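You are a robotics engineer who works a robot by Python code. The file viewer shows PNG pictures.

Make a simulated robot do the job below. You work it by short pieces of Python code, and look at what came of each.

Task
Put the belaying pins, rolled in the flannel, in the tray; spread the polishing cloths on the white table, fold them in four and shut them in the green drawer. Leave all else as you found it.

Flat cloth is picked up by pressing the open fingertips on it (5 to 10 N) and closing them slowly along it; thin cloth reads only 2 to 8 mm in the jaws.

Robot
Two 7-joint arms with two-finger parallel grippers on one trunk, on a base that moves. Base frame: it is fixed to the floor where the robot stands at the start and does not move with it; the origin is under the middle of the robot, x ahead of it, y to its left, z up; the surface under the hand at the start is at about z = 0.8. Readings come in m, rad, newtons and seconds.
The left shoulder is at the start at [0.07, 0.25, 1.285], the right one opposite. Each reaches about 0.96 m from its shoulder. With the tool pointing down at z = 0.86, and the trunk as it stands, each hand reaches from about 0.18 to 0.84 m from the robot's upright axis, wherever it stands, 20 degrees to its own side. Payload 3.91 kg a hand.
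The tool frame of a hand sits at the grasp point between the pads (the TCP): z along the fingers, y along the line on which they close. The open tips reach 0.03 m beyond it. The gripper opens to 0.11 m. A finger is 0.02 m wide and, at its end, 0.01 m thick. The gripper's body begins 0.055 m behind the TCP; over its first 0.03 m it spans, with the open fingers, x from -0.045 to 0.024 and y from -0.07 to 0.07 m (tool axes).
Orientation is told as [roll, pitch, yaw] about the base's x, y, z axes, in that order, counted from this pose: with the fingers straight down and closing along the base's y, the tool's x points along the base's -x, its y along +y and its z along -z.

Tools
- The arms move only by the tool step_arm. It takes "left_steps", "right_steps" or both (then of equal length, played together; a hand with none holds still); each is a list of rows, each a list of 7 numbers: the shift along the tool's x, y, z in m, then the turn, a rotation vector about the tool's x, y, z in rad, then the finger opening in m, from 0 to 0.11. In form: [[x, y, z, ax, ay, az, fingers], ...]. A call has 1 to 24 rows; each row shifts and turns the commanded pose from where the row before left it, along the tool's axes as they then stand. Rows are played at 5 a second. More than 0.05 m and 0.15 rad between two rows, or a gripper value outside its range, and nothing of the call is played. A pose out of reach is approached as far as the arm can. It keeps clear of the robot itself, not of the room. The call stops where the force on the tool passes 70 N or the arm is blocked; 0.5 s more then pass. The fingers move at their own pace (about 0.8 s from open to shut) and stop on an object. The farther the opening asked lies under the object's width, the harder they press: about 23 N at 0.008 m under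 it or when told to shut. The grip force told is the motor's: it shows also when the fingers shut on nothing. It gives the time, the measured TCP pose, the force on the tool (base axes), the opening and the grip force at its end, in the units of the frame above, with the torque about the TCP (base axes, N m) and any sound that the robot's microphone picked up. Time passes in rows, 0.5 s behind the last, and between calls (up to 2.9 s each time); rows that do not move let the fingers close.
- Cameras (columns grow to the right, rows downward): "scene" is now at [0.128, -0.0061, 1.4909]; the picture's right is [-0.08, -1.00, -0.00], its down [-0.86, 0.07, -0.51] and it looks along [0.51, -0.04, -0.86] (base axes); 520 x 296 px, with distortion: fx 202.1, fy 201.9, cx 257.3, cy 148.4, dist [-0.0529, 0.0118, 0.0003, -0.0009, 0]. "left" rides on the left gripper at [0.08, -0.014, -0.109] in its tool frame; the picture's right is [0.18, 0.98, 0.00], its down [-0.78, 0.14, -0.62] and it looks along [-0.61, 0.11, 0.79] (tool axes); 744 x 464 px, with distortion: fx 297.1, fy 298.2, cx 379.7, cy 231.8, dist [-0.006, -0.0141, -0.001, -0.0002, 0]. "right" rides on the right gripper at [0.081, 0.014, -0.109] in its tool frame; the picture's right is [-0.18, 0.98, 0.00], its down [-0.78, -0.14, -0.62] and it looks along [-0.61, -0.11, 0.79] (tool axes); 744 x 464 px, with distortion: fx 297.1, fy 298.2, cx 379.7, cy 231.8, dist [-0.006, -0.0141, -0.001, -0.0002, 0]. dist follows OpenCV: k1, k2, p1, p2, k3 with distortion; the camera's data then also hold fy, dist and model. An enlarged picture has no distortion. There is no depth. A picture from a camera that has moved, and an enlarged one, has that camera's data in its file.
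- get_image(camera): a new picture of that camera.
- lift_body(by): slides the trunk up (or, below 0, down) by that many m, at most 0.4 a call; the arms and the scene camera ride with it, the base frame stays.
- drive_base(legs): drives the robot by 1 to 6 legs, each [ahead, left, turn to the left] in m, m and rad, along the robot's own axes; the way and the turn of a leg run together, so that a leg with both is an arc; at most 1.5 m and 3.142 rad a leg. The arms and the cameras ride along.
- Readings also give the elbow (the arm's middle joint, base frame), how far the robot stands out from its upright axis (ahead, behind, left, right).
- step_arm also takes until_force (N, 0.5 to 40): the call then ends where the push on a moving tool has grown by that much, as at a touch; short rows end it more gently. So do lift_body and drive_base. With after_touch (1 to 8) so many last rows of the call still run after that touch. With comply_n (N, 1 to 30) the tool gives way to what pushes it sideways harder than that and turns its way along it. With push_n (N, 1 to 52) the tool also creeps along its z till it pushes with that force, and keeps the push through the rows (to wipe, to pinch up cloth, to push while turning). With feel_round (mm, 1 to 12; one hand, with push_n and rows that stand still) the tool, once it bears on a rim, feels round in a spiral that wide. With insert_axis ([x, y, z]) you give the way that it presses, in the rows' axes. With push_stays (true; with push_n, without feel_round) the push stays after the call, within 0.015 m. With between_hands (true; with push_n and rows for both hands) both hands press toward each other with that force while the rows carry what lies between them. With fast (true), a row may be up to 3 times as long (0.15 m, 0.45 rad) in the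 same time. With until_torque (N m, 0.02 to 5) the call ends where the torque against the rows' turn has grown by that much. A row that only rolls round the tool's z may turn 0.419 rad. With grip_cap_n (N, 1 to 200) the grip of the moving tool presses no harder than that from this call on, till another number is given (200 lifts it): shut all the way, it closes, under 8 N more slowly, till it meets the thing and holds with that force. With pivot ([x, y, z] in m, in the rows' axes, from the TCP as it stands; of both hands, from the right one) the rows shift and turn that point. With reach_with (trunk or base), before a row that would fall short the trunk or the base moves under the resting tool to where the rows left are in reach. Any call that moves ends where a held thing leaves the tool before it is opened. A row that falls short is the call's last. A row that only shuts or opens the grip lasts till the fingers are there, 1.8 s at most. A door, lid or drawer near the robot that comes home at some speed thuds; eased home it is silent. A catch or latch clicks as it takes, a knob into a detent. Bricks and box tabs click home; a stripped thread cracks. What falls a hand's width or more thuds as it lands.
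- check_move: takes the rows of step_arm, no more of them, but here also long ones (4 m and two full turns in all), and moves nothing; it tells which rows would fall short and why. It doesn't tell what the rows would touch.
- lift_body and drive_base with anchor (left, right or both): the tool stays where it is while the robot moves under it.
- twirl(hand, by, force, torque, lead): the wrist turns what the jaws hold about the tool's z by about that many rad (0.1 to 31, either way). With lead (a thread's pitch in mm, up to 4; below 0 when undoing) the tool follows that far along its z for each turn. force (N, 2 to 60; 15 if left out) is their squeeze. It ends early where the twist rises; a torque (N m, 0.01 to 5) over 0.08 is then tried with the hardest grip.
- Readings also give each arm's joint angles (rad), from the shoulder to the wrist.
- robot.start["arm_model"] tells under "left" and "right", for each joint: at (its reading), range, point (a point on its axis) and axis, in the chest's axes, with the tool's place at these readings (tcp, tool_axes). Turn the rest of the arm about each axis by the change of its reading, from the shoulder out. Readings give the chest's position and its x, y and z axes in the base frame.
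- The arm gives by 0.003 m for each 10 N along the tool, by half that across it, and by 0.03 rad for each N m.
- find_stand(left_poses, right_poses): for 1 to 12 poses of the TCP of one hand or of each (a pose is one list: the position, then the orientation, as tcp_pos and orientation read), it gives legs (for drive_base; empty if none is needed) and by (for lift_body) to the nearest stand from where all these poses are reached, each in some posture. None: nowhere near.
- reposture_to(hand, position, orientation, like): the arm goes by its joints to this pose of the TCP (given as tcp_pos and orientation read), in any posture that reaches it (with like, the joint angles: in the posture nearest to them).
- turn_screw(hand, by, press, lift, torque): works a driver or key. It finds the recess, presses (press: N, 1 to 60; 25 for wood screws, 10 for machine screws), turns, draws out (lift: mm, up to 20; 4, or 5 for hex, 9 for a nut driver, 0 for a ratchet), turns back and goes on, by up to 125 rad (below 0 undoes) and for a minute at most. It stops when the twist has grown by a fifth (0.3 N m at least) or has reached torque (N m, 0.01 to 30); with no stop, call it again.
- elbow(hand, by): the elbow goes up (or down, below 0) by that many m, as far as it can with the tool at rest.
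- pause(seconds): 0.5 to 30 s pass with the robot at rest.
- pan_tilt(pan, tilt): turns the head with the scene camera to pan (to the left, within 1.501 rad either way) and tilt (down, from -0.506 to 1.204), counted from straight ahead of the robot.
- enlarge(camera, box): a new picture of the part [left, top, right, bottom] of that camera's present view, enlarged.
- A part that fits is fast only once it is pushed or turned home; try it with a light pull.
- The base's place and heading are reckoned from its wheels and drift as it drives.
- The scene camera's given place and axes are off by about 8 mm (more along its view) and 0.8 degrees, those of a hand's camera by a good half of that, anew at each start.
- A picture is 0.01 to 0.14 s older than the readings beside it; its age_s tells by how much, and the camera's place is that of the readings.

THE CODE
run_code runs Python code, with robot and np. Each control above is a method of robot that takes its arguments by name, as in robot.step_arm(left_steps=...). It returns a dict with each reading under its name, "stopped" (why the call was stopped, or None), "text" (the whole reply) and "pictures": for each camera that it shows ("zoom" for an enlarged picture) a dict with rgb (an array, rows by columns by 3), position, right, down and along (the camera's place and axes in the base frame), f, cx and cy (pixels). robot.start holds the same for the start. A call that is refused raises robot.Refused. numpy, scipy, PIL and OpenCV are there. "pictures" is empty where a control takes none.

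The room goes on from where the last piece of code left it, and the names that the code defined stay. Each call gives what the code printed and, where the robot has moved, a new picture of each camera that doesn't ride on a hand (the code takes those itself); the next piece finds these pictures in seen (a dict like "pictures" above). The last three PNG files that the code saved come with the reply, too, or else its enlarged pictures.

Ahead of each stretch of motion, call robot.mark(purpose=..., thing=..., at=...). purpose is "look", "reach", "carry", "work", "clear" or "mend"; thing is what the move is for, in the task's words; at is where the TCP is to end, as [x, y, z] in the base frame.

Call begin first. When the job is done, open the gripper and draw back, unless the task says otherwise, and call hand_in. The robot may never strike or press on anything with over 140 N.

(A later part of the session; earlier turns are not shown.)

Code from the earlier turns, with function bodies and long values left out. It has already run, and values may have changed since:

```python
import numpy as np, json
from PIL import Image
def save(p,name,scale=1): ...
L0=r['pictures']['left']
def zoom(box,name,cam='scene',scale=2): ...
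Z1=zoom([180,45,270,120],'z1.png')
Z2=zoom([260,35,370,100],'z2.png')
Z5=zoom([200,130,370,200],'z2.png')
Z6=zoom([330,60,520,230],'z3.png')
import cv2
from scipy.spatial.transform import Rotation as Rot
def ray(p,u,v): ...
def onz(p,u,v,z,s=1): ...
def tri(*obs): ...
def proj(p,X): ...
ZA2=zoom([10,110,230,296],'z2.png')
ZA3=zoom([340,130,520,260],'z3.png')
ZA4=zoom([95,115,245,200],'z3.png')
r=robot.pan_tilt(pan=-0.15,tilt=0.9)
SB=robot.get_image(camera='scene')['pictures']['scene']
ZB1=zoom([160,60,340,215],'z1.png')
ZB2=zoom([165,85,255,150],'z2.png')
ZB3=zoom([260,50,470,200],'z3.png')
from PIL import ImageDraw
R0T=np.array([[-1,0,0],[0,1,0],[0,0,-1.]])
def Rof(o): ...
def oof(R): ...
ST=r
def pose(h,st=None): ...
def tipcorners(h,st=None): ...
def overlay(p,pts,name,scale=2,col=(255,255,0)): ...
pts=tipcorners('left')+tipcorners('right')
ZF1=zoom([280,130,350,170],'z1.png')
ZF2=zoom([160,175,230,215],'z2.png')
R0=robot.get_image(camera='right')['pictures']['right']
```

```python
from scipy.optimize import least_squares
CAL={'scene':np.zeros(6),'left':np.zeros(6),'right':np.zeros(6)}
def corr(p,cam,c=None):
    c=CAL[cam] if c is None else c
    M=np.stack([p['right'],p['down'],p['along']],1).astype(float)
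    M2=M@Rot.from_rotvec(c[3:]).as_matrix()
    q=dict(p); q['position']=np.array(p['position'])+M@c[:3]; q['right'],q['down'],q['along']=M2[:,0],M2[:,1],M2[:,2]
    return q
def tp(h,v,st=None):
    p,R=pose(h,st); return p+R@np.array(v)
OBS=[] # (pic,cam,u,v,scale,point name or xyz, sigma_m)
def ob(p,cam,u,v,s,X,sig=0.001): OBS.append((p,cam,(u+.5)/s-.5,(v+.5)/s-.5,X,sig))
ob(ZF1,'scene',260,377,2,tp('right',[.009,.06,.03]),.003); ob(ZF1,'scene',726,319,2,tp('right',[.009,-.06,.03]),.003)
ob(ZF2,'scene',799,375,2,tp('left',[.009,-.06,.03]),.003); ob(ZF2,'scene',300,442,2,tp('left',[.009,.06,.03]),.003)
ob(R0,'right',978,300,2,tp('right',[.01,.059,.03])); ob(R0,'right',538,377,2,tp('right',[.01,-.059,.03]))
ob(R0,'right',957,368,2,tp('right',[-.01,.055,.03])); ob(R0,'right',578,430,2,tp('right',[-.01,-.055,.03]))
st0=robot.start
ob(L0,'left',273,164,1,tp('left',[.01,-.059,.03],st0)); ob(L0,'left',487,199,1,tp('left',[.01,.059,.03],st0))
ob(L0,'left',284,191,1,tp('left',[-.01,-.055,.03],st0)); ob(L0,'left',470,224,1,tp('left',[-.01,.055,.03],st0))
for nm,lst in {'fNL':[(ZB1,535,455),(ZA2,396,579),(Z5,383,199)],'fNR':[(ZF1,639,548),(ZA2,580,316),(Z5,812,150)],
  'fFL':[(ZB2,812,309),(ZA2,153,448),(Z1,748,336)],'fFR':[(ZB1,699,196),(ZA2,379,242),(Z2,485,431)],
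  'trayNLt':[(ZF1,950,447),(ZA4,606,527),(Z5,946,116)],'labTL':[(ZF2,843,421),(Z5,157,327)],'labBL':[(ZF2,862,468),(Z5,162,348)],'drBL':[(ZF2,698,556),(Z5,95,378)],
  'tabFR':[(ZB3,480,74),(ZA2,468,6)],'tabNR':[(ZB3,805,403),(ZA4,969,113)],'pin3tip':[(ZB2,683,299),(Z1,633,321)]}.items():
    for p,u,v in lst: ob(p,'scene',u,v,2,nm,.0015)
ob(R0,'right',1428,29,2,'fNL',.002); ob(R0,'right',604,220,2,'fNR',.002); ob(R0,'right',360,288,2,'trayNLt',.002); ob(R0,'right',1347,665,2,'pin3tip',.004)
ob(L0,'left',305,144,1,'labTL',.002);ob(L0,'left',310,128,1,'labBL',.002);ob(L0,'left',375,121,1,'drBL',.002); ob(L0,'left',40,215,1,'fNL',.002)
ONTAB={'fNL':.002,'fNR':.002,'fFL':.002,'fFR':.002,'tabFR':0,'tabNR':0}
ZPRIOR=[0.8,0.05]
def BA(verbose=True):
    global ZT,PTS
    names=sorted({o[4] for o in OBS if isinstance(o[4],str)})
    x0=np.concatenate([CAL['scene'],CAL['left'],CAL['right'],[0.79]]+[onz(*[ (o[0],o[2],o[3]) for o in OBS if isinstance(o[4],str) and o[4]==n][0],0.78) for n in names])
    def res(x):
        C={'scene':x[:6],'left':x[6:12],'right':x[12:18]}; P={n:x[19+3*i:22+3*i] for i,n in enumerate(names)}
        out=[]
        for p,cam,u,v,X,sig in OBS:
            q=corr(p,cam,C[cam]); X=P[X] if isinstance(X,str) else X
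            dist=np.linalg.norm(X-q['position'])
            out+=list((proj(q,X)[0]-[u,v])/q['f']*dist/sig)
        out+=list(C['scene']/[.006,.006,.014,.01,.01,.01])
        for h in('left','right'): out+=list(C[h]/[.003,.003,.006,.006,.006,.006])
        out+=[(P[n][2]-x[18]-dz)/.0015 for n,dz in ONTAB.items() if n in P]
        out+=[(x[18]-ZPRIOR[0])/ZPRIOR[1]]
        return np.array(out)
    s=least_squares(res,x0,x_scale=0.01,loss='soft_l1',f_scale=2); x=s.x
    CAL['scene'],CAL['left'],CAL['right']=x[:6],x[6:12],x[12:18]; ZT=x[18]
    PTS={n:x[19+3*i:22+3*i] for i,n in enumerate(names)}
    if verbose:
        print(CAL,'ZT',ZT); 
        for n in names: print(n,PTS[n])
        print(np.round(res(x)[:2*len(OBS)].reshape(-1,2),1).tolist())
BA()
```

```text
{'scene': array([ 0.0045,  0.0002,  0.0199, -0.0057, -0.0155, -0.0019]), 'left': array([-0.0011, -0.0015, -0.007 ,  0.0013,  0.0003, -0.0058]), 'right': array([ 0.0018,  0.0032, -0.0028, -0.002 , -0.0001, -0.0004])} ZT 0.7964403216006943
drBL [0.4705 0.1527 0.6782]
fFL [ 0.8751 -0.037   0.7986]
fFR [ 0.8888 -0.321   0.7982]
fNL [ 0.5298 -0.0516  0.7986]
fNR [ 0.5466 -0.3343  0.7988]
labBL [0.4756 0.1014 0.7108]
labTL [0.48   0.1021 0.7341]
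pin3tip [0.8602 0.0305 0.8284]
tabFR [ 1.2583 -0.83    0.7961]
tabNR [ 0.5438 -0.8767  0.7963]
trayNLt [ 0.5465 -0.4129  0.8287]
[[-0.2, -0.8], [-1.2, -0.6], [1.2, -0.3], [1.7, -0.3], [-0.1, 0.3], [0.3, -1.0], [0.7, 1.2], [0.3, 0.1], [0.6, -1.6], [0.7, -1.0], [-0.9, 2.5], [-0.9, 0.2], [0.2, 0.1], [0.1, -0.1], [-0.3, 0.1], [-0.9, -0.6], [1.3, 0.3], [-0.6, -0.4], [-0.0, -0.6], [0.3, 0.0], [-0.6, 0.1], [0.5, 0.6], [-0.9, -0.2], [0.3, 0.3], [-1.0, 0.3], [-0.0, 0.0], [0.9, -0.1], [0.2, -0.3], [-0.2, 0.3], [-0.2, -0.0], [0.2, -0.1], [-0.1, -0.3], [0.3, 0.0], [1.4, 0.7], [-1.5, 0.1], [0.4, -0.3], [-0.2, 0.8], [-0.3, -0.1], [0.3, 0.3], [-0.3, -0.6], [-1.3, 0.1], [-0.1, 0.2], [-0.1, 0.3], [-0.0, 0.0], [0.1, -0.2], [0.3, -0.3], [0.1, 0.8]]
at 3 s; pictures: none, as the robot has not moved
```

```python
def ortho(p,cam,z,xr,yr,name=None,ppm=None,grid=0.05,pts=None):
    q=corr(p,cam)
    ppm=ppm or min(1200/(yr[1]-yr[0]),1000/(xr[1]-xr[0]))
    H=int((xr[1]-xr[0])*ppm);W=int((yr[1]-yr[0])*ppm)
    X,Y=np.meshgrid(xr[1]-(np.arange(H)+.5)/ppm,yr[1]-(np.arange(W)+.5)/ppm,indexing='ij')
    uv=proj(q,np.stack([X.ravel(),Y.ravel(),np.full(X.size,z)],1)).astype(np.float32)
    im=cv2.remap(p['rgb'],uv[:,0].reshape(H,W),uv[:,1].reshape(H,W),cv2.INTER_CUBIC)
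    raw=im.copy()
    if name:
        I=Image.fromarray(im).convert('RGBA'); O=Image.new('RGBA',I.size,(0,0,0,0)); d=ImageDraw.Draw(O)
        if grid:
            for x in np.arange(np.ceil(xr[0]/grid)*grid,xr[1],grid):
                v=(xr[1]-x)*ppm; d.line([0,v,W,v],fill=(0,255,255,70)); d.text((2,v),'%.2f'%x,fill=(255,255,0,255),stroke_width=1,stroke_fill=(0,0,0,255))
            for y in np.arange(np.ceil(yr[0]/grid)*grid,yr[1],grid):
                u=(yr[1]-y)*ppm; d.line([u,0,u,H],fill=(0,255,255,70)); d.text((u+2,2),'%.2f'%y,fill=(255,255,0,255),stroke_width=1,stroke_fill=(0,0,0,255))
        for P in (pts if pts is not None else []):
            u=(yr[1]-P[1])*ppm;v=(xr[1]-P[0])*ppm; d.ellipse([u-3,v-3,u+3,v+3],fill=(255,0,255,255))
        Image.alpha_composite(I,O).convert('RGB').save(name)
    return raw
def sz(p,u,v,z,s=2,cam='scene'): return onz(corr(p,cam),u,v,z,s)
ortho(ZB1,'scene',ZT,[0.42,1.28],[-0.6,0.35],'o.png')
zp=0.829
for nm,a,b,c in [('near',(246,467),(417,463),(665,456)),('mid',(271,385),(436,381),(674,375)),('far',(293,308),(452,305),(683,299))]:
    print(nm,sz(ZB2,*a,zp),sz(ZB2,*b,zp),sz(ZB2,*c,zp))
print('handle dia',np.linalg.norm(sz(ZB2,310,443,zp)-sz(ZB2,310,491,zp))*np.sin(np.radians(47)),'shaft',np.linalg.norm(sz(ZB2,520,447,zp)-sz(ZB2,520,475,zp))*np.sin(np.radians(47)))
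print('rack',sz(ZB2,309,550,ZT),sz(ZB2,616,545,ZT))
print('tray top',sz(ZB3,423,432,.829),sz(ZB3,742,375,.829),sz(ZB3,640,268,.829))
print('table',sz(ZB1,265,106,ZT),sz(ZF2,330,410,ZT),sz(ZF2,1030,287,ZT),sz(ZB1,900,422,ZT))
print('handle',tri((corr(Z5,'scene'),401,307,2),(corr(L0,'left'),94,112)),tri((corr(Z5,'scene'),410,348,2),(corr(L0,'left'),66,64)))
print('base front',sz(SB,257,271,0.3,1),sz(SB,257,271,0.15,1))
```

```text
near [0.7731 0.2461 0.829 ] [0.7634 0.1637 0.829 ] [0.7501 0.0441 0.829 ]
mid [0.8277 0.2391 0.829 ] [0.8181 0.1565 0.829 ] [0.8045 0.0373 0.829 ]
far [0.8831 0.2327 0.829 ] [0.8729 0.1502 0.829 ] [0.8594 0.0301 0.829 ]
handle dia 0.023279049750519264 shaft 0.013449313054024399
rack [0.7438 0.2231 0.7964] [0.7248 0.0735 0.7964]
tray top [ 0.5482 -0.4156  0.829 ] [ 0.57   -0.7945  0.829 ] [ 0.7459 -0.7825  0.829 ]
table [1.1911 0.2808 0.7964] [0.4732 0.219  0.7964] [0.4812 0.0444 0.7964] [ 0.5148 -0.4388  0.7964]
handle (array([ 0.4909, -0.0623,  0.717 ]), [0.0002, 0.0002]) (array([ 0.4564, -0.065 ,  0.7246]), [0.0007, 0.0007])
base front [ 0.278 -0.023  0.3  ] [ 0.2945 -0.0235  0.15  ]
at 3 s; pictures: o.png
```

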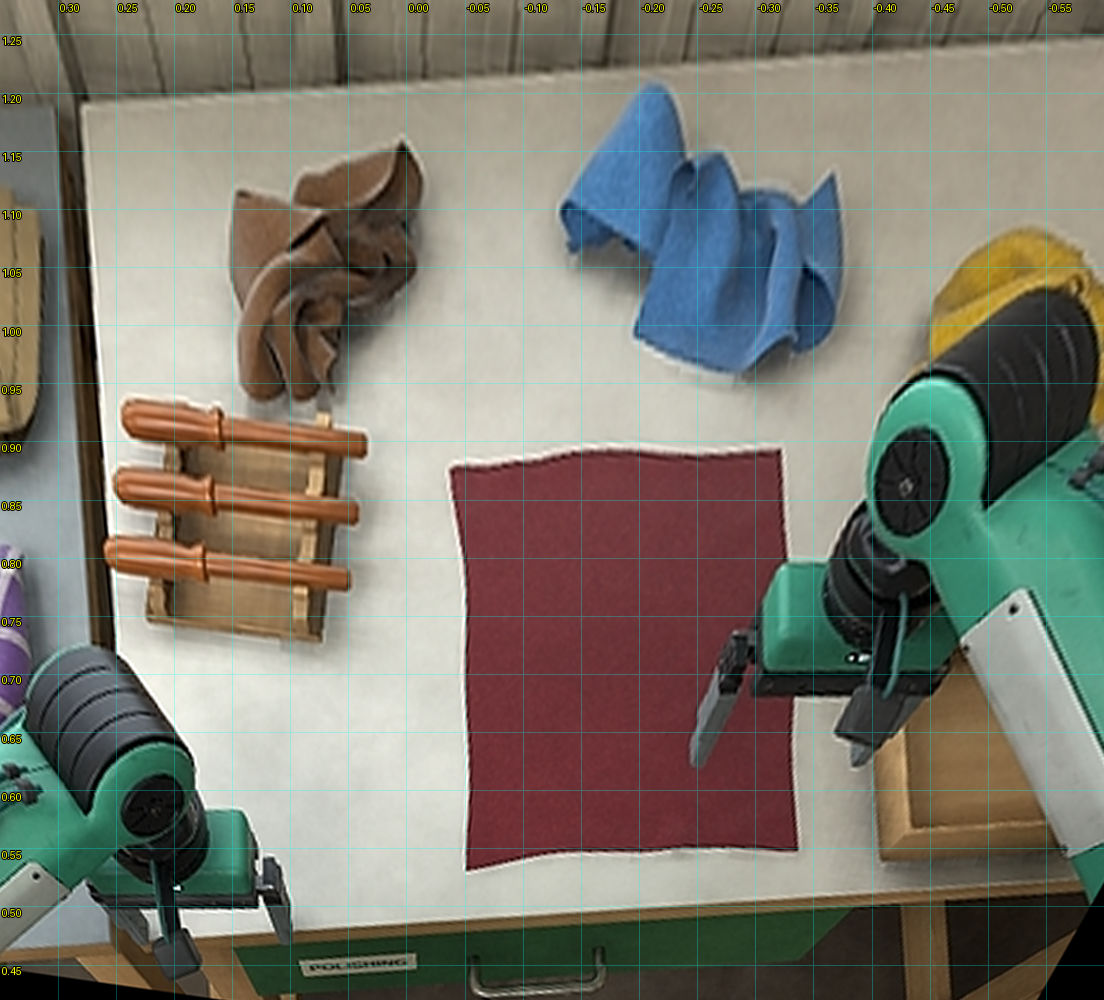

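```python
print('legs feet',sz(Z5,170,570,0),sz(Z5,85,583,0),sz(Z5,895,572,0),sz(Z5,975,455,0))
print('side table edge',sz(ZA3,380,328,0.79),sz(ZA3,1030,480,0.79),sz(Z6,640,355,0.79),sz(Z6,770,545,0.79))
from scipy.spatial.transform import Slerp
from scipy.ndimage import uniform_filter1d
def Rypr(yaw=0,pitch=0,roll=0): return Rof([roll,pitch,yaw])
def tilt(R,axis,ang):
    a=np.array(axis,float); return Rot.from_rotvec(a/np.linalg.norm(a)*ang).as_matrix()@R
GW={'left':0.11,'right':0.11}
def plan(wps,sm=1.5,start=None):
    """wps: list of dicts: left/right=(pos,R,width) (None = keep), v=m per row, n=min rows"""
    hands=[h for h in('left','right') if any(h in w for w in wps)]
    cur={h:(start[h] if start else (*pose(h),GW[h])) for h in hands}
    T=[0.];K={h:[cur[h]] for h in hands}
    for w in wps:
        d=w.get('n',0.05)
        for h in hands:
            a=K[h][-1]; b=w.get(h,(None,None,None)); b=tuple(a[i] if b[i] is None else b[i] for i in range(3)); b=(np.array(b[0],float),b[1],b[2])
            d=max(d,np.linalg.norm(b[0]-a[0])/w.get('v',0.045),np.linalg.norm(Rot.from_matrix(a[1].T@b[1]).as_rotvec())/w.get('w',0.14))
            K[h].append(b)
        T.append(T[-1]+d)
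    n=int(np.ceil(T[-1]+sm-1e-6)); T=np.array(T)*(n-sm)/T[-1]
    M=20; t=np.arange(-2*M*2,(n+4)*M+1)/M; tc=np.clip(t-sm/2,0,T[-1]); k=max(1,int(sm*M)//2*2+1)
    idx=[np.argmin(abs(t-i)) for i in range(n+1)]
    rows={};abs_={}
    for h in hands:
        P=np.stack([np.interp(tc,T,[q[0][i] for q in K[h]]) for i in range(3)],1)
        W=np.interp(tc,T,[q[2] for q in K[h]])
        Q=Slerp(T,Rot.from_matrix([q[1] for q in K[h]]))(tc).as_quat()
        for i in range(1,len(Q)):
            if Q[i]@Q[i-1]<0: Q[i]*=-1
        P,Q,W=[uniform_filter1d(a,k,axis=0,mode='nearest')[idx] for a in(P,Q,W)]
        Rs=Rot.from_quat(Q).as_matrix(); P[0],Rs[0]=K[h][0][:2]; P[-1],Rs[-1],W[-1]=K[h][-1]
        rows[h]=[[*(Rs[i].T@(P[i+1]-P[i])),*Rot.from_matrix(Rs[i].T@Rs[i+1]).as_rotvec(),float(np.clip(W[i+1],0,.11))] for i in range(n)]
        rows[h]=[[float(x) for x in r_] for r_ in rows[h]]
        abs_[h]=(P,Rs,W)
    return rows,abs_
def brief(r,hands=('left','right')):
    for h in hands:
        print(h[0].upper(),np.array(r[h+'_tcp_pos']),'o',np.array(r[h+'_orientation']),'F',r[h+'_wrist_force'],'w',r[h+'_width'],'g',r[h+'_finger_force'])
    if r['stopped']: print('STOPPED:',r['stopped'])
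    ex=[l for l in r['text'].split('\n') if l and not l.startswith(('left_','right_','clock','trunk travel','robot x','stands out','chest','head pan'))]
    if ex: print(ex)
def check(wps,**k):
    rows,_=plan(wps,**k); n=len(next(iter(rows.values())))
    print('rows',n); r=robot.check_move(**{h+'_steps':rows[h][:24] for h in rows}); print(r['text']); return r
def go(wps,sm=1.5,quiet=False,**kw):
    global ST
    rows,_=plan(wps,sm=sm); n=len(next(iter(rows.values())))
    parts=int(np.ceil(n/24)); sz_=int(np.ceil(n/parts))
    for i in range(0,n,sz_):
        r=robot.step_arm(**{h+'_steps':rows[h][i:i+sz_] for h in rows},**kw); ST=r
        for h in rows: GW[h]=rows[h][min(i+sz_,n)-1][6]
        if r['stopped']: break
    if not quiet: print('rows',n); brief(r,list(rows))
    return r
def pic(cam): return robot.get_image(camera=cam)['pictures'][cam]
TH=0.064
BX,BY=0.19,-0.17
print(robot.find_stand(left_poses=[[0.875,0.145,0.845,0,0,-1.68],[0.55,-0.09,0.826,0,0,-1.5],[0.87,-0.09,0.826,0,0,-1.5]],right_poses=[[0.56,-0.29,0.826,0,0,1.63],[0.87,-0.29,0.826,0,0,1.63],[0.65,-0.57,0.835,0,0,1.63]])['text'])
```

```text
legs feet [0.5025 0.1946 0.    ] [0.4944 0.2952 0.    ] [ 0.4398 -0.6617  0.    ] [ 0.5726 -0.802   0.    ]
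side table edge [-0.2119 -0.6759  0.79  ] [-0.6872 -0.7177  0.79  ] [ 0.4338 -0.6172  0.79  ] [ 0.2231 -0.6472  0.79  ]
legs: [[0.3, -0.15, 0.0]]
by: 0.0
at 3 s; pictures: scene
```

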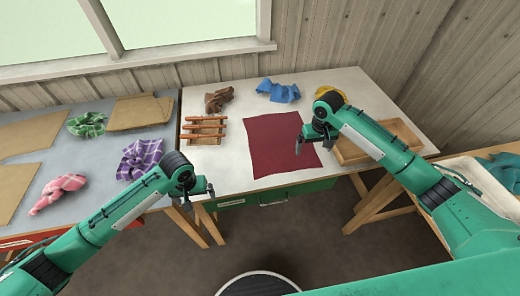

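```python
BX,BY=0.24,-0.17
def pre(P):
    d=np.array(P[:2])-[BX,BY]; c,s=np.cos(TH),np.sin(TH)
    return np.array([c*d[0]+s*d[1],-s*d[0]+c*d[1],P[2]])
PYAW=-np.pi/2-0.113
wps=[dict(left=([0.475,0.165,0.90],Rypr(-0.2),0.10),right=([0.55,-0.285,0.94],Rypr(0.2),0.1)),
     dict(left=(pre([0.76,0.16,0.96]),Rypr(PYAW-TH),0.04),right=(pre([0.60,-0.45,0.98]),Rypr(np.pi/2),0.04))]
check(wps)
```

```text
rows 15
every row is in reach
at 3 s; pictures: scene
```

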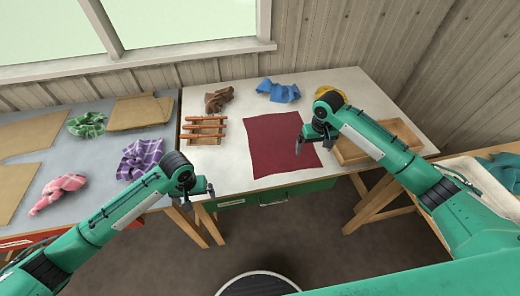

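```python
robot.mark(purpose="reach",thing="the belaying pins",at=[0.76,0.16,0.96])
go(wps)
c,s=np.cos(TH/2),np.sin(TH/2)
r=robot.drive_base(legs=[[c*BX+s*BY,-s*BX+c*BY,TH]]); ST=r; print(r['text'])
```

```text
rows 15
L [0.5383 0.2963 0.9599] o [-0.002  0.002 -1.745] F [0.4, 0.0, 0.0] w 0.0414 g 0.1
R [ 0.3395 -0.302   0.9812] o [0.003 0.    1.573] F [0.1, -0.2, 0.0] w 0.0391 g 0.0
["left joints allow a turn about the tool's z of: [2.094, -4.014]", "right joints allow a turn about the tool's z of: [3.665, -2.443]"]
clock: 10.2
left_tcp_pos: [0.7556, 0.1588, 0.9598]
left_orientation: [-0.004, 0.0, -1.674]
left_wrist_force: [0.7, 0.0, 0.1]
left_moment: [-0.01, 0.09, -0.01]
left_width: 0.0414
left_finger_force: 0.1
left_joint angles: [0.857, 0.909, -1.0, 1.881, 1.166, -1.669, -0.918]
left_elbow: [0.4709, 0.3981, 1.1232]
right_tcp_pos: [0.6001, -0.4522, 0.9806]
right_orientation: [0.005, -0.001, 1.644]
right_wrist_force: [-0.2, 0.0, 0.2]
right_moment: [-0.02, -0.04, 0.01]
right_width: 0.0391
right_finger_force: 0.1
right_joint angles: [0.463, 1.222, -0.785, 2.464, 1.15, -1.635, -0.483]
right_elbow: [0.4321, -0.7839, 1.1568]
trunk travel left (down, up): [-0.72, 0.22]
robot x, y, heading: [0.2365, -0.1726, 0.071]
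stands out: [0.6, 0.29, 0.64, 0.7]
chest position: [0.2431, -0.1753, 1.2843]
chest axes: [[0.9974, 0.0714, -0.0035], [-0.0714, 0.9975, 0.0005], [0.0035, -0.0002, 1.0]]
head pan, tilt: [-0.15, 0.899]
at 10 s; pictures: scene
```

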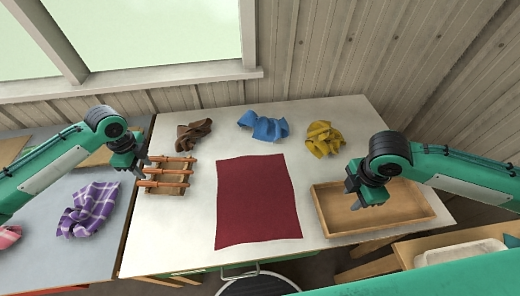

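```python
SC=seen['scene']
ZC1=zoom([115,140,215,205],'z1.png')
ZC2=zoom([170,145,365,256],'z2.png')
L1=pic('left'); save(L1,'l.png',2)
R1=pic('right'); STC=ST
```

```text
at 10 s; pictures: z1.png, z2.png, l.png
```

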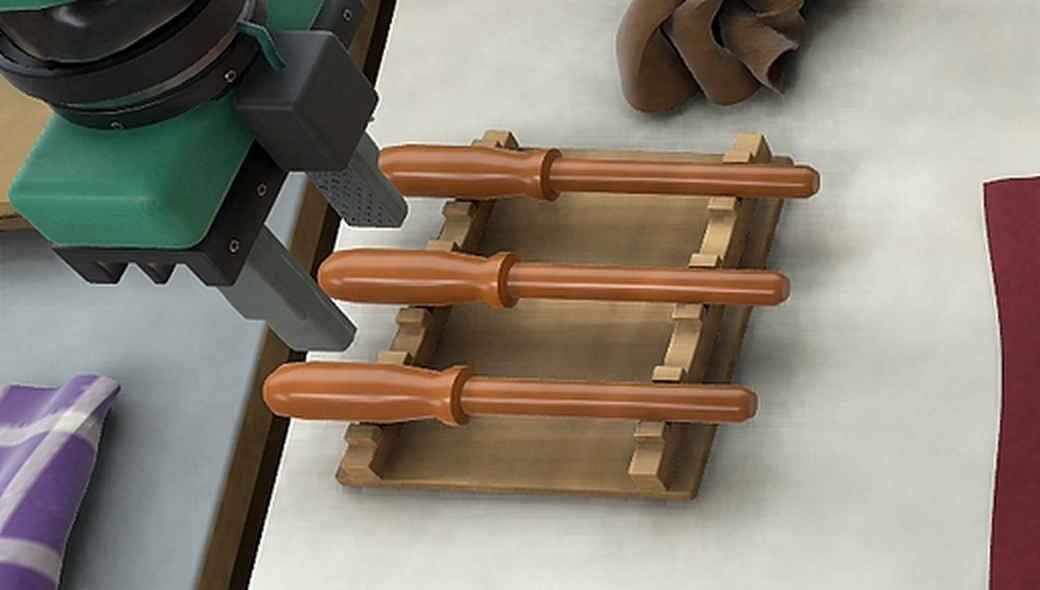

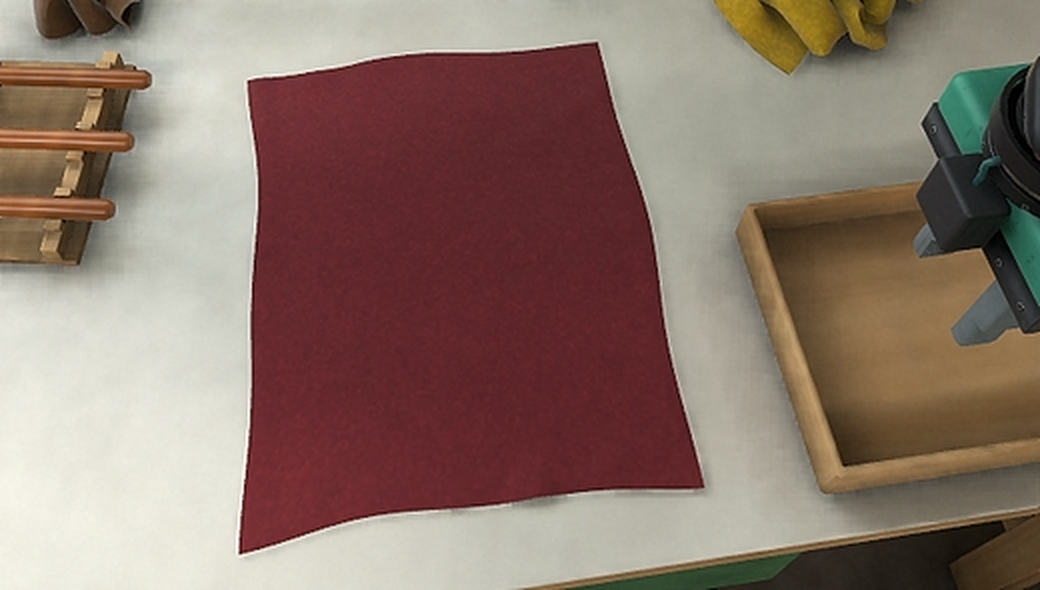

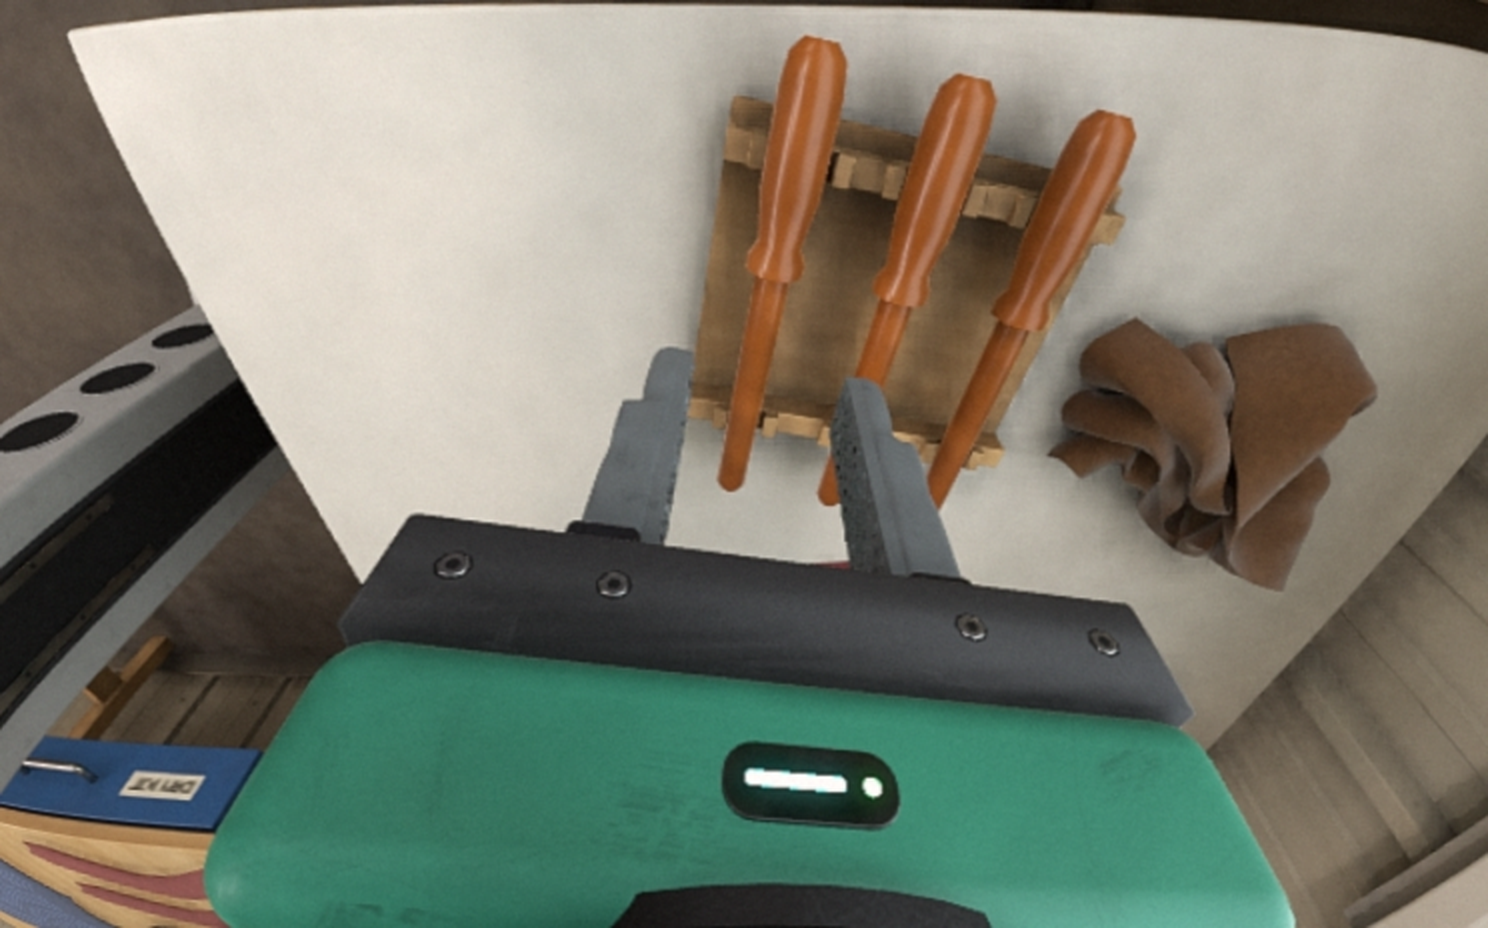

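```python
for nm,a,b in [('p1e',(264,391),(819,39)),('p2e',(319,275),(971,77)),('p3e',(380,168),(1115,113)),('p1t',(756,403),(731,489)),('p2t',(789,288),(827,504)),
               ('rackNL',(337,478),(734,96)),('brC1',(781,92),(1048,455))]:
    ob(ZC1,'scene',*a,2,nm,.002); ob(L1,'left',*b,2,nm,.002)
ob(ZC1,'scene',308,350,2,tp('left',[-.01,-.0207-.01,.03]),.003); ob(ZC1,'scene',345,351,2,tp('left',[.008,-.0207-.009,.03]),.003)
OBS.pop(-2)
ob(ZC1,'scene',348,226,2,tp('left',[-.01,.0207,.03]),.003)
OBS.pop()
BA()
for nm,uv in dict(NL=(240,553),NR=(704,487),FL=(248,80),FR=(598,42)).items(): print(nm,sz(ZC2,*uv,ZT+.002))
overlay(corr(ZC1,'scene'),tipcorners('left'),'z1.png'); overlay(corr(ZC2,'scene'),tipcorners('right'),'z2.png')
```

```text
{'scene': array([ 0.0041, -0.0008,  0.0199, -0.0063, -0.014 , -0.0007]), 'left': array([-0.0012, -0.0012, -0.0081,  0.0029, -0.0001, -0.0088]), 'right': array([ 0.0019,  0.0032, -0.0029, -0.0026, -0.0009, -0.0003])} ZT 0.797146880206977
brC1 [0.9241 0.0611 0.8102]
drBL [0.4698 0.1516 0.6809]
fFL [ 0.8749 -0.0386  0.7993]
fFR [ 0.8881 -0.3223  0.7989]
fNL [ 0.5299 -0.0525  0.7994]
fNR [ 0.5462 -0.335   0.7994]
labBL [0.4756 0.1006 0.7117]
labTL [0.4801 0.1013 0.7346]
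p1e [0.7649 0.2394 0.8412]
p1t [0.7477 0.0424 0.8335]
p2e [0.8177 0.2329 0.8419]
p2t [0.8008 0.0359 0.8337]
p3e [0.8753 0.2262 0.8348]
pin3tip [0.8594 0.0291 0.8295]
rackNL [0.7386 0.2175 0.8103]
tabFR [ 1.256  -0.8314  0.7968]
tabNR [ 0.5423 -0.8772  0.797 ]
trayNLt [ 0.547  -0.4144  0.8276]
[[-0.5, -0.7], [-1.5, -0.6], [1.0, -0.1], [1.5, -0.0], [-0.1, 0.2], [0.4, -1.1], [0.7, 1.1], [0.4, 0.0], [1.4, -1.5], [0.6, -0.7], [-0.2, 2.5], [-0.9, 0.4], [0.3, -0.0], [0.1, 0.1], [-0.3, -0.0], [-0.9, -0.7], [1.2, 0.4], [-0.7, -0.4], [0.1, -0.7], [0.4, 0.2], [-0.5, -0.0], [0.6, 0.5], [-0.9, -0.1], [0.4, 0.3], [-1.1, 0.3], [0.0, 0.1], [0.8, 0.0], [0.2, -0.2], [-0.3, 0.4], [-0.2, 0.1], [0.2, -0.0], [-0.1, -0.1], [0.1, 0.1], [1.5, 0.8], [-1.6, 0.1], [0.3, -0.3], [-0.2, 0.7], [-0.3, -0.1], [0.2, 0.3], [-0.3, -0.5], [-1.7, 0.0], [-0.3, 0.4], [-0.1, 0.5], [-0.1, 0.3], [-0.0, 0.1], [0.0, -0.0], [0.1, 0.6], [0.8, -1.2], [-1.2, -0.8], [0.2, -0.5], [-0.4, -0.3], [-0.1, 0.6], [0.4, 0.3], [0.2, -0.5], [-0.5, -0.4], [0.0, -0.2], [-0.1, -0.1], [0.4, -0.5], [-0.6, -0.4], [-0.0, 0.6], [0.5, 0.3], [-4.6, -0.2]]
NL [ 0.5291 -0.0516  0.7991]
NR [ 0.5459 -0.335   0.7991]
FL [ 0.8735 -0.0364  0.7991]
FR [ 0.8896 -0.3203  0.7991]
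at 10 s; pictures: z1.png, z2.png
```

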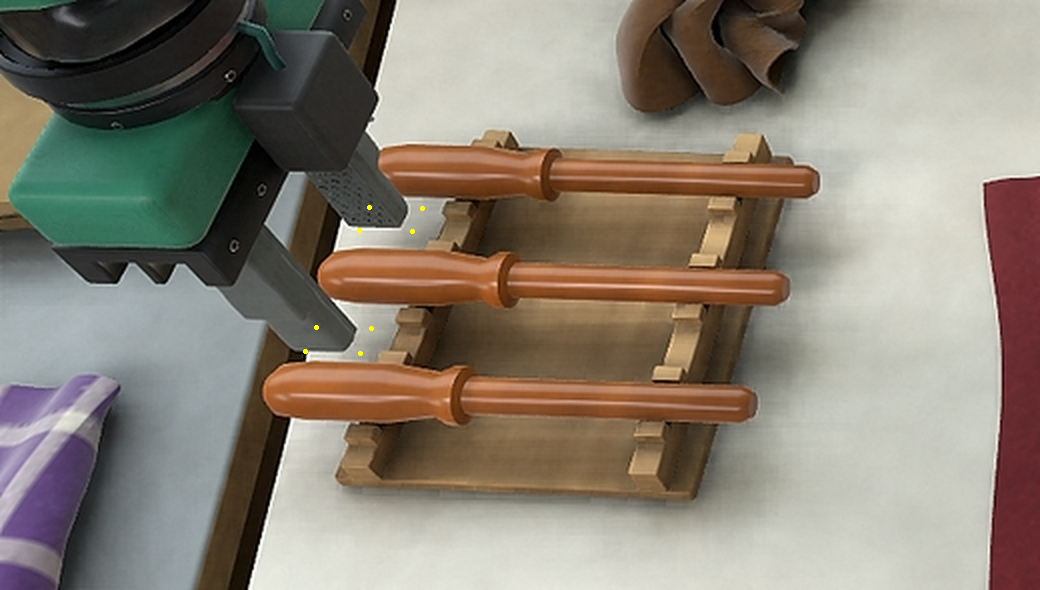

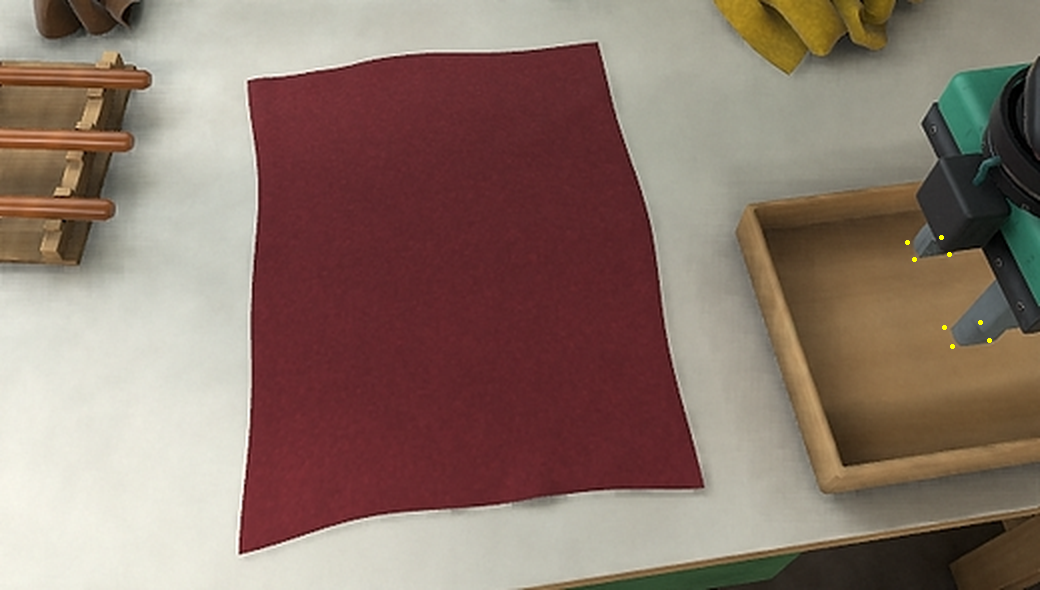

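```python
print(L1['position'],L1['along'],R1['position'],R1['along'])
print(pose('left'))
Zx=zoom([60,90,200,190],'z1.png'); overlay(corr(Zx,'scene'),[L1['position']]+tipcorners('left'),'z1.png')
Zx=zoom([320,120,460,220],'z2.png'); overlay(corr(Zx,'scene'),[R1['position']]+tipcorners('right'),'z2.png')
cl=corr(L1,'left'); cs=corr(ZC1,'scene')
for a,b in [((468,396),(772,278)),((516,281),(900,304)),((554,175),(1020,327))]: print(tri((cs,*a,2),(cl,*b,2)))
```

```text
[0.7504 0.2398 1.0691] [ 0.0462 -0.6126 -0.789 ] [ 0.592  -0.5342  1.0903] [ 0.0631  0.6125 -0.788 ]
(array([0.7556, 0.1588, 0.9598]), array([[ 0.103 ,  0.9947, -0.004 ],
       [ 0.9947, -0.103 ,  0.0004],
       [ 0.    , -0.004 , -1.    ]]))
(array([0.7583, 0.1585, 0.8367]), [0.0015, 0.0015])
(array([0.8129, 0.1516, 0.8359]), [0.0015, 0.0015])
(array([0.8662, 0.1463, 0.8374]), [0.0011, 0.0011])
at 10 s; pictures: z1.png, z2.png
```

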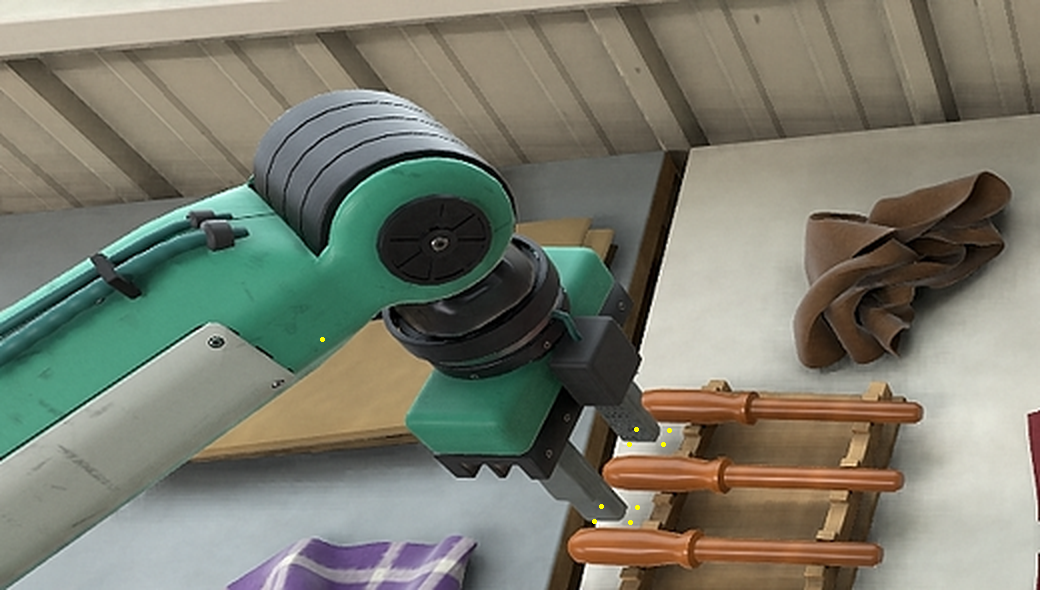

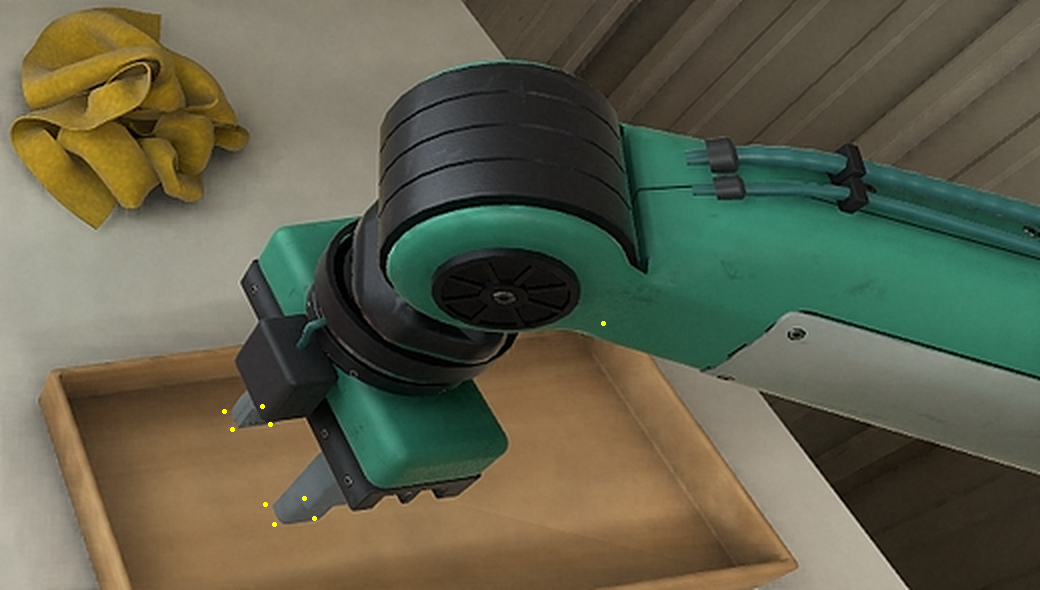

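```python
PA=0.10; pd=np.array([-np.sin(PA),-np.cos(PA),0]); PYAW=-np.pi/2-PA
COL=[np.array([0.7585,0.1585,0.836]),np.array([0.8125,0.1520,0.836]),np.array([0.8665,0.1460,0.836])]
UP=np.array([0,0,1.])
G=[c+pd*0.014+UP*0.022 for c in COL]
robot.mark(purpose="reach",thing="the first belaying pin",at=G[0].tolist())
go([dict(left=(G[0]+UP*0.04,Rypr(PYAW),0.036)),dict(left=(G[0],None,None),v=0.025)])
def grip(hs,w,**kw):
    global ST
    hs=[hs] if isinstance(hs,str) else hs
    r=robot.step_arm(**{h+'_steps':[[0,0,0,0,0,0,w]] for h in hs},**kw); ST=r
    for h in hs: GW[h]=w
    brief(r,hs); return r
grip('left',0.0)
L2=pic('left'); save(L2,'l.png',1)
```

```text
rows 5
L [0.7571 0.1441 0.858 ] o [ 0.003  0.    -1.674] F [0.3, 0.3, 0.5] w 0.0374 g 0.0
["left joints allow a turn about the tool's z of: [2.094, -4.887]"]
L [0.7571 0.144  0.8582] o [ 0.001  0.    -1.674] F [0.5, 0.2, 0.3] w 0.0137 g 22.9
["left joints allow a turn about the tool's z of: [2.094, -4.887]"]
at 12 s; pictures: scene, l.png
```

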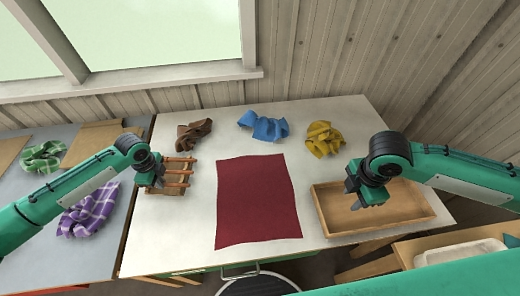

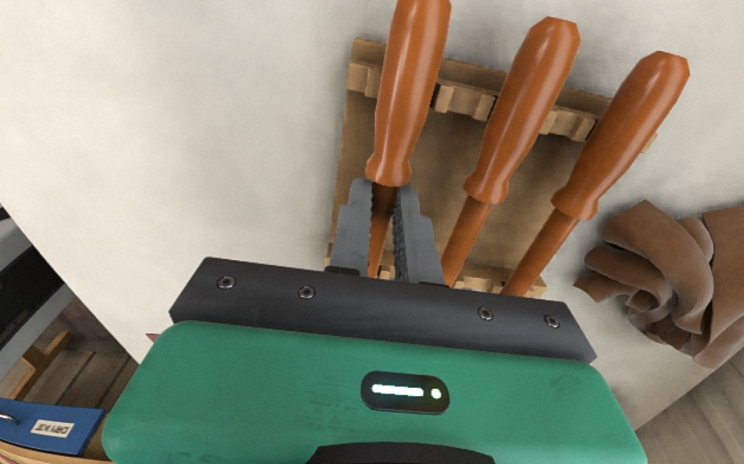

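```python
FA=0.048; fu=np.array([np.cos(FA),np.sin(FA),0]); fv=np.array([-np.sin(FA),np.cos(FA),0])
F0=np.array([0.544,-0.194,0.0])
def FP(s,t,z): return F0+fu*s+fv*t+UP*z
RL=Rypr(-np.pi/2+FA); RR=Rypr(np.pi/2+FA)
S0c=0.122; PIT=0.0265
P=FP(S0c+PIT,0.004,0.833)
robot.mark(purpose="carry",thing="the first belaying pin",at=P.tolist())
go([dict(left=(G[0]+UP*0.06,None,0),v=0.03),dict(left=(P+UP*0.06,RL,0)),dict(left=(P+UP*0.008,RL,0),v=0.025)])
r=go([dict(left=(P-UP*0.004,RL,0),v=0.004)],sm=0.2,until_force=2.0)
L2=pic('left'); save(L2,'l.png',1)
```

```text
rows 14
L [ 0.6925 -0.1832  0.8406] o [-0.003 -0.002 -1.523] F [0.2, -0.1, -0.3] w 0.0137 g 22.8
["left joints allow a turn about the tool's z of: [2.967, -2.967]"]
rows 4
L [ 0.6929 -0.1826  0.8401] o [-0.003  0.    -1.523] F [0.5, -0.2, 0.3] w 0.0137 g 23.5
STOPPED: stopped in row 2 (left hand): the force on the tool changed by as much as was asked; the commanded pose now lies on the row's line, as far along as the tool got
["left joints allow a turn about the tool's z of: [2.967, -2.967]", "stopped in row 2 (left hand): the force on the tool changed by as much as was asked; the commanded pose now lies on the row's line, as far along as the tool got"]
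at 17 s; pictures: scene, l.png
```

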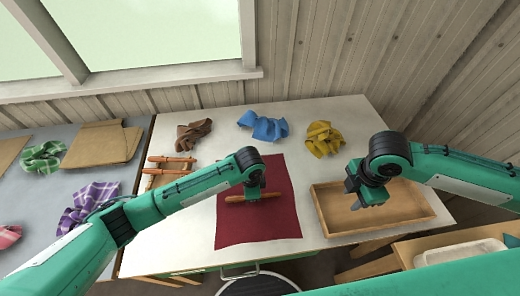

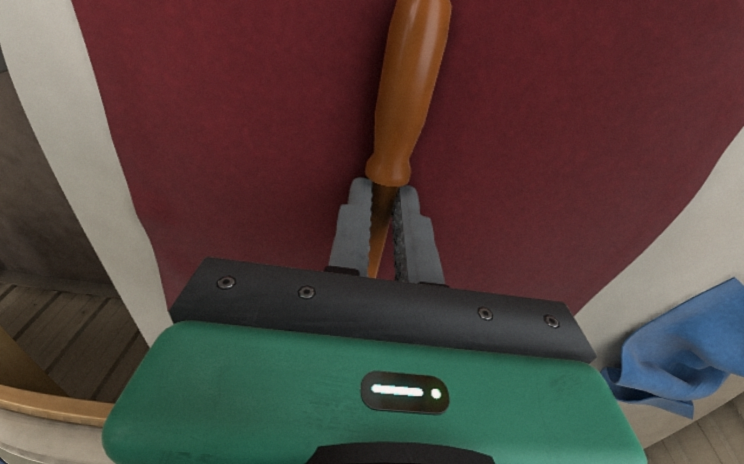

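```python
Zx=zoom([215,175,295,220],'z1.png'); overlay(corr(Zx,'scene'),tipcorners('left'),'z1.png')
Lz=zoom([280,0,520,290],'z2.png',cam='left',scale=1)
Rx=pic('right'); save(Rx,'r.png',2)
```

```text
at 17 s; pictures: z1.png, z2.png, r.png
```

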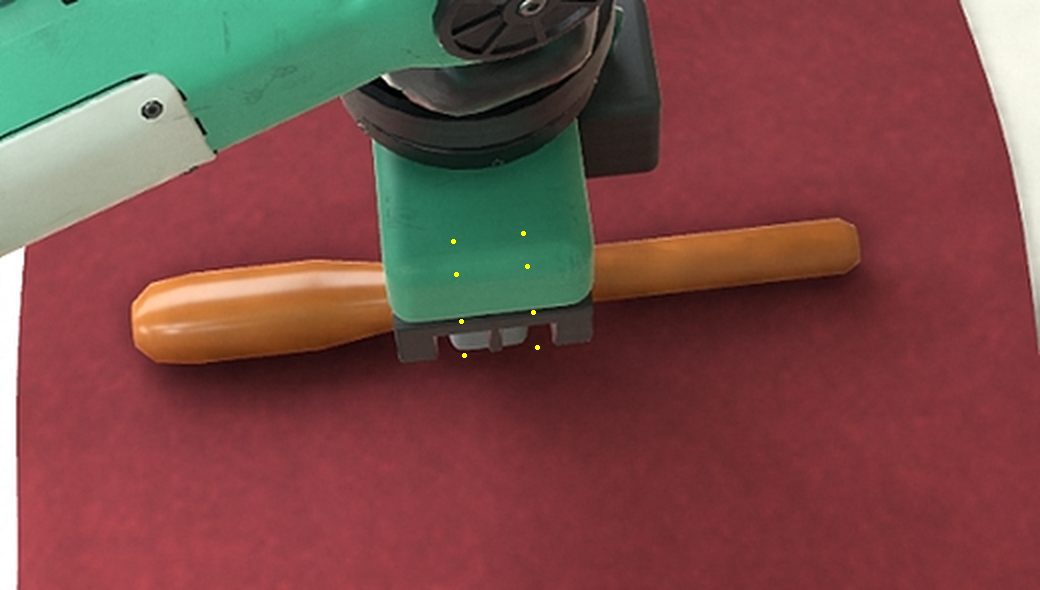

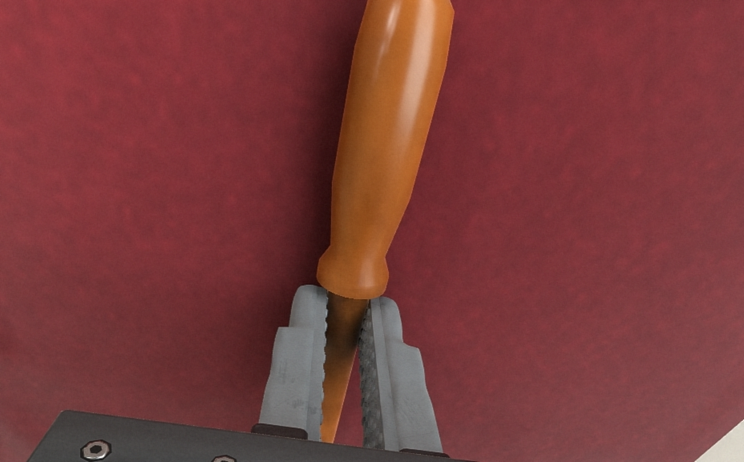

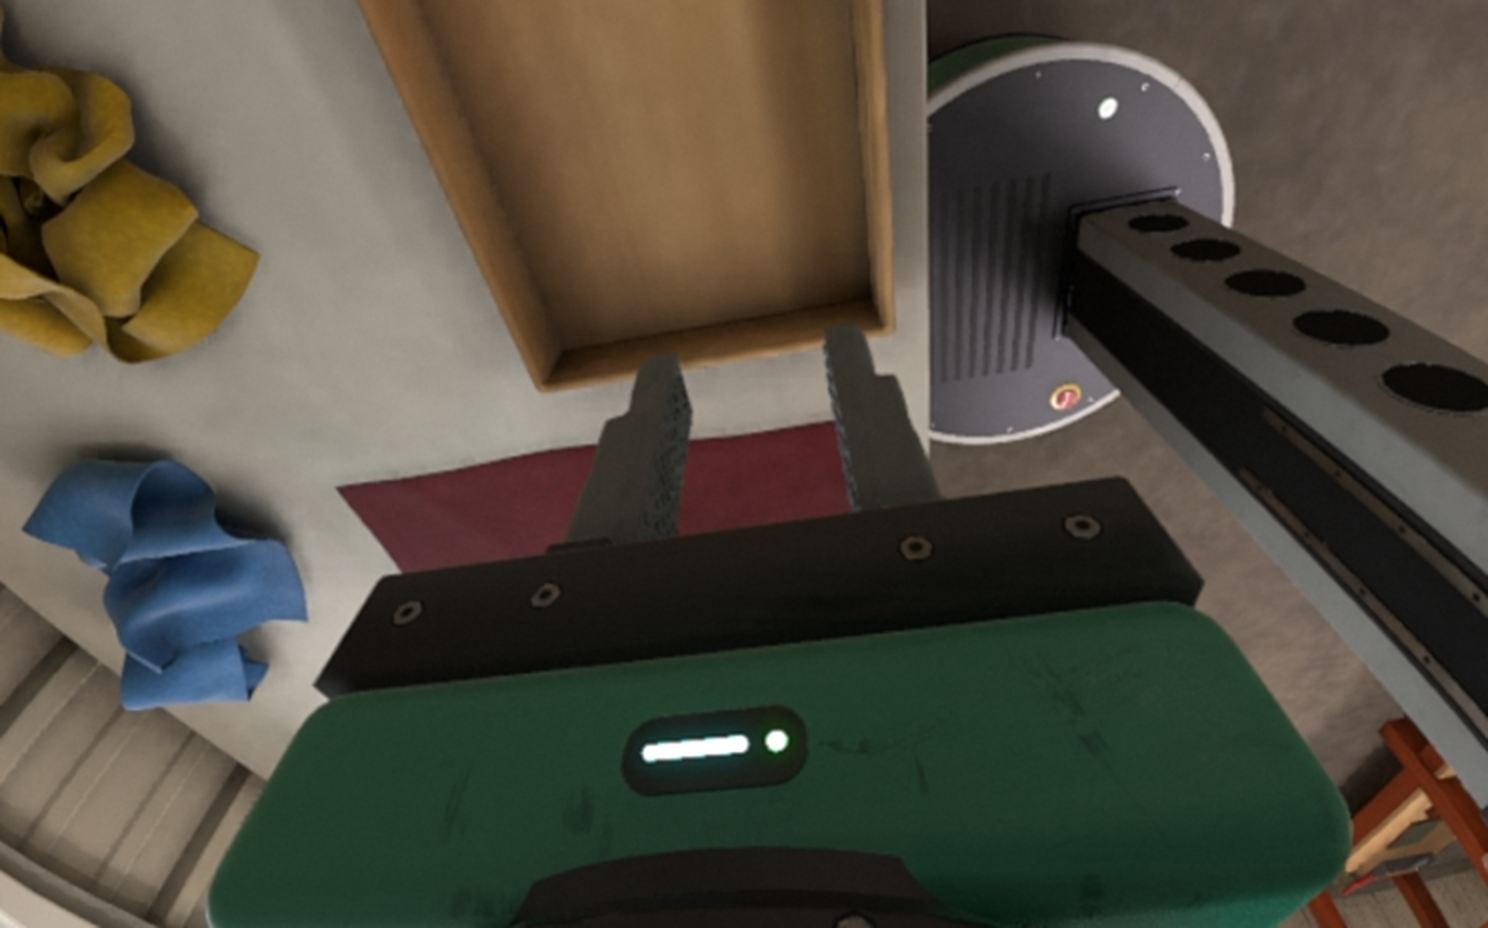

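```python
robot.mark(purpose="clear",thing="the first belaying pin",at=(P+UP*0.06).tolist())
grip('left',0.021)
robot.mark(purpose="reach",thing="the second belaying pin",at=G[1].tolist())
p,_=pose('left')
go([dict(left=(p+UP*0.06,RL,0.022),v=0.025),dict(left=(G[1]+UP*0.06,Rypr(PYAW),0.036)),dict(left=(G[1],None,None),v=0.025)])
grip('left',0.0)
Zx=zoom([205,160,315,250],'z1.png')
ortho(Zx,'scene',0.814,[0.55,0.85],[-0.36,-0.02],'z1.png',grid=0.025)
L2=pic('left'); save(L2,'l.png',1)
```

```text
L [ 0.6927 -0.1823  0.8403] o [ 0.005  0.    -1.524] F [0.5, -0.4, -0.1] w 0.0208 g 0.1
["left joints allow a turn about the tool's z of: [2.967, -2.967]"]
rows 14
L [0.81   0.1388 0.8578] o [ 0.    -0.002 -1.667] F [0.2, -0.1, 0.2] w 0.0357 g 0.0
["left joints allow a turn about the tool's z of: [2.094, -4.887]"]
L [0.81   0.1387 0.8579] o [-0.002 -0.002 -1.667] F [0.0, -0.1, 0.0] w 0.0137 g 22.9
["left joints allow a turn about the tool's z of: [2.094, -4.887]"]
at 21 s; pictures: scene, z1.png, l.png
```

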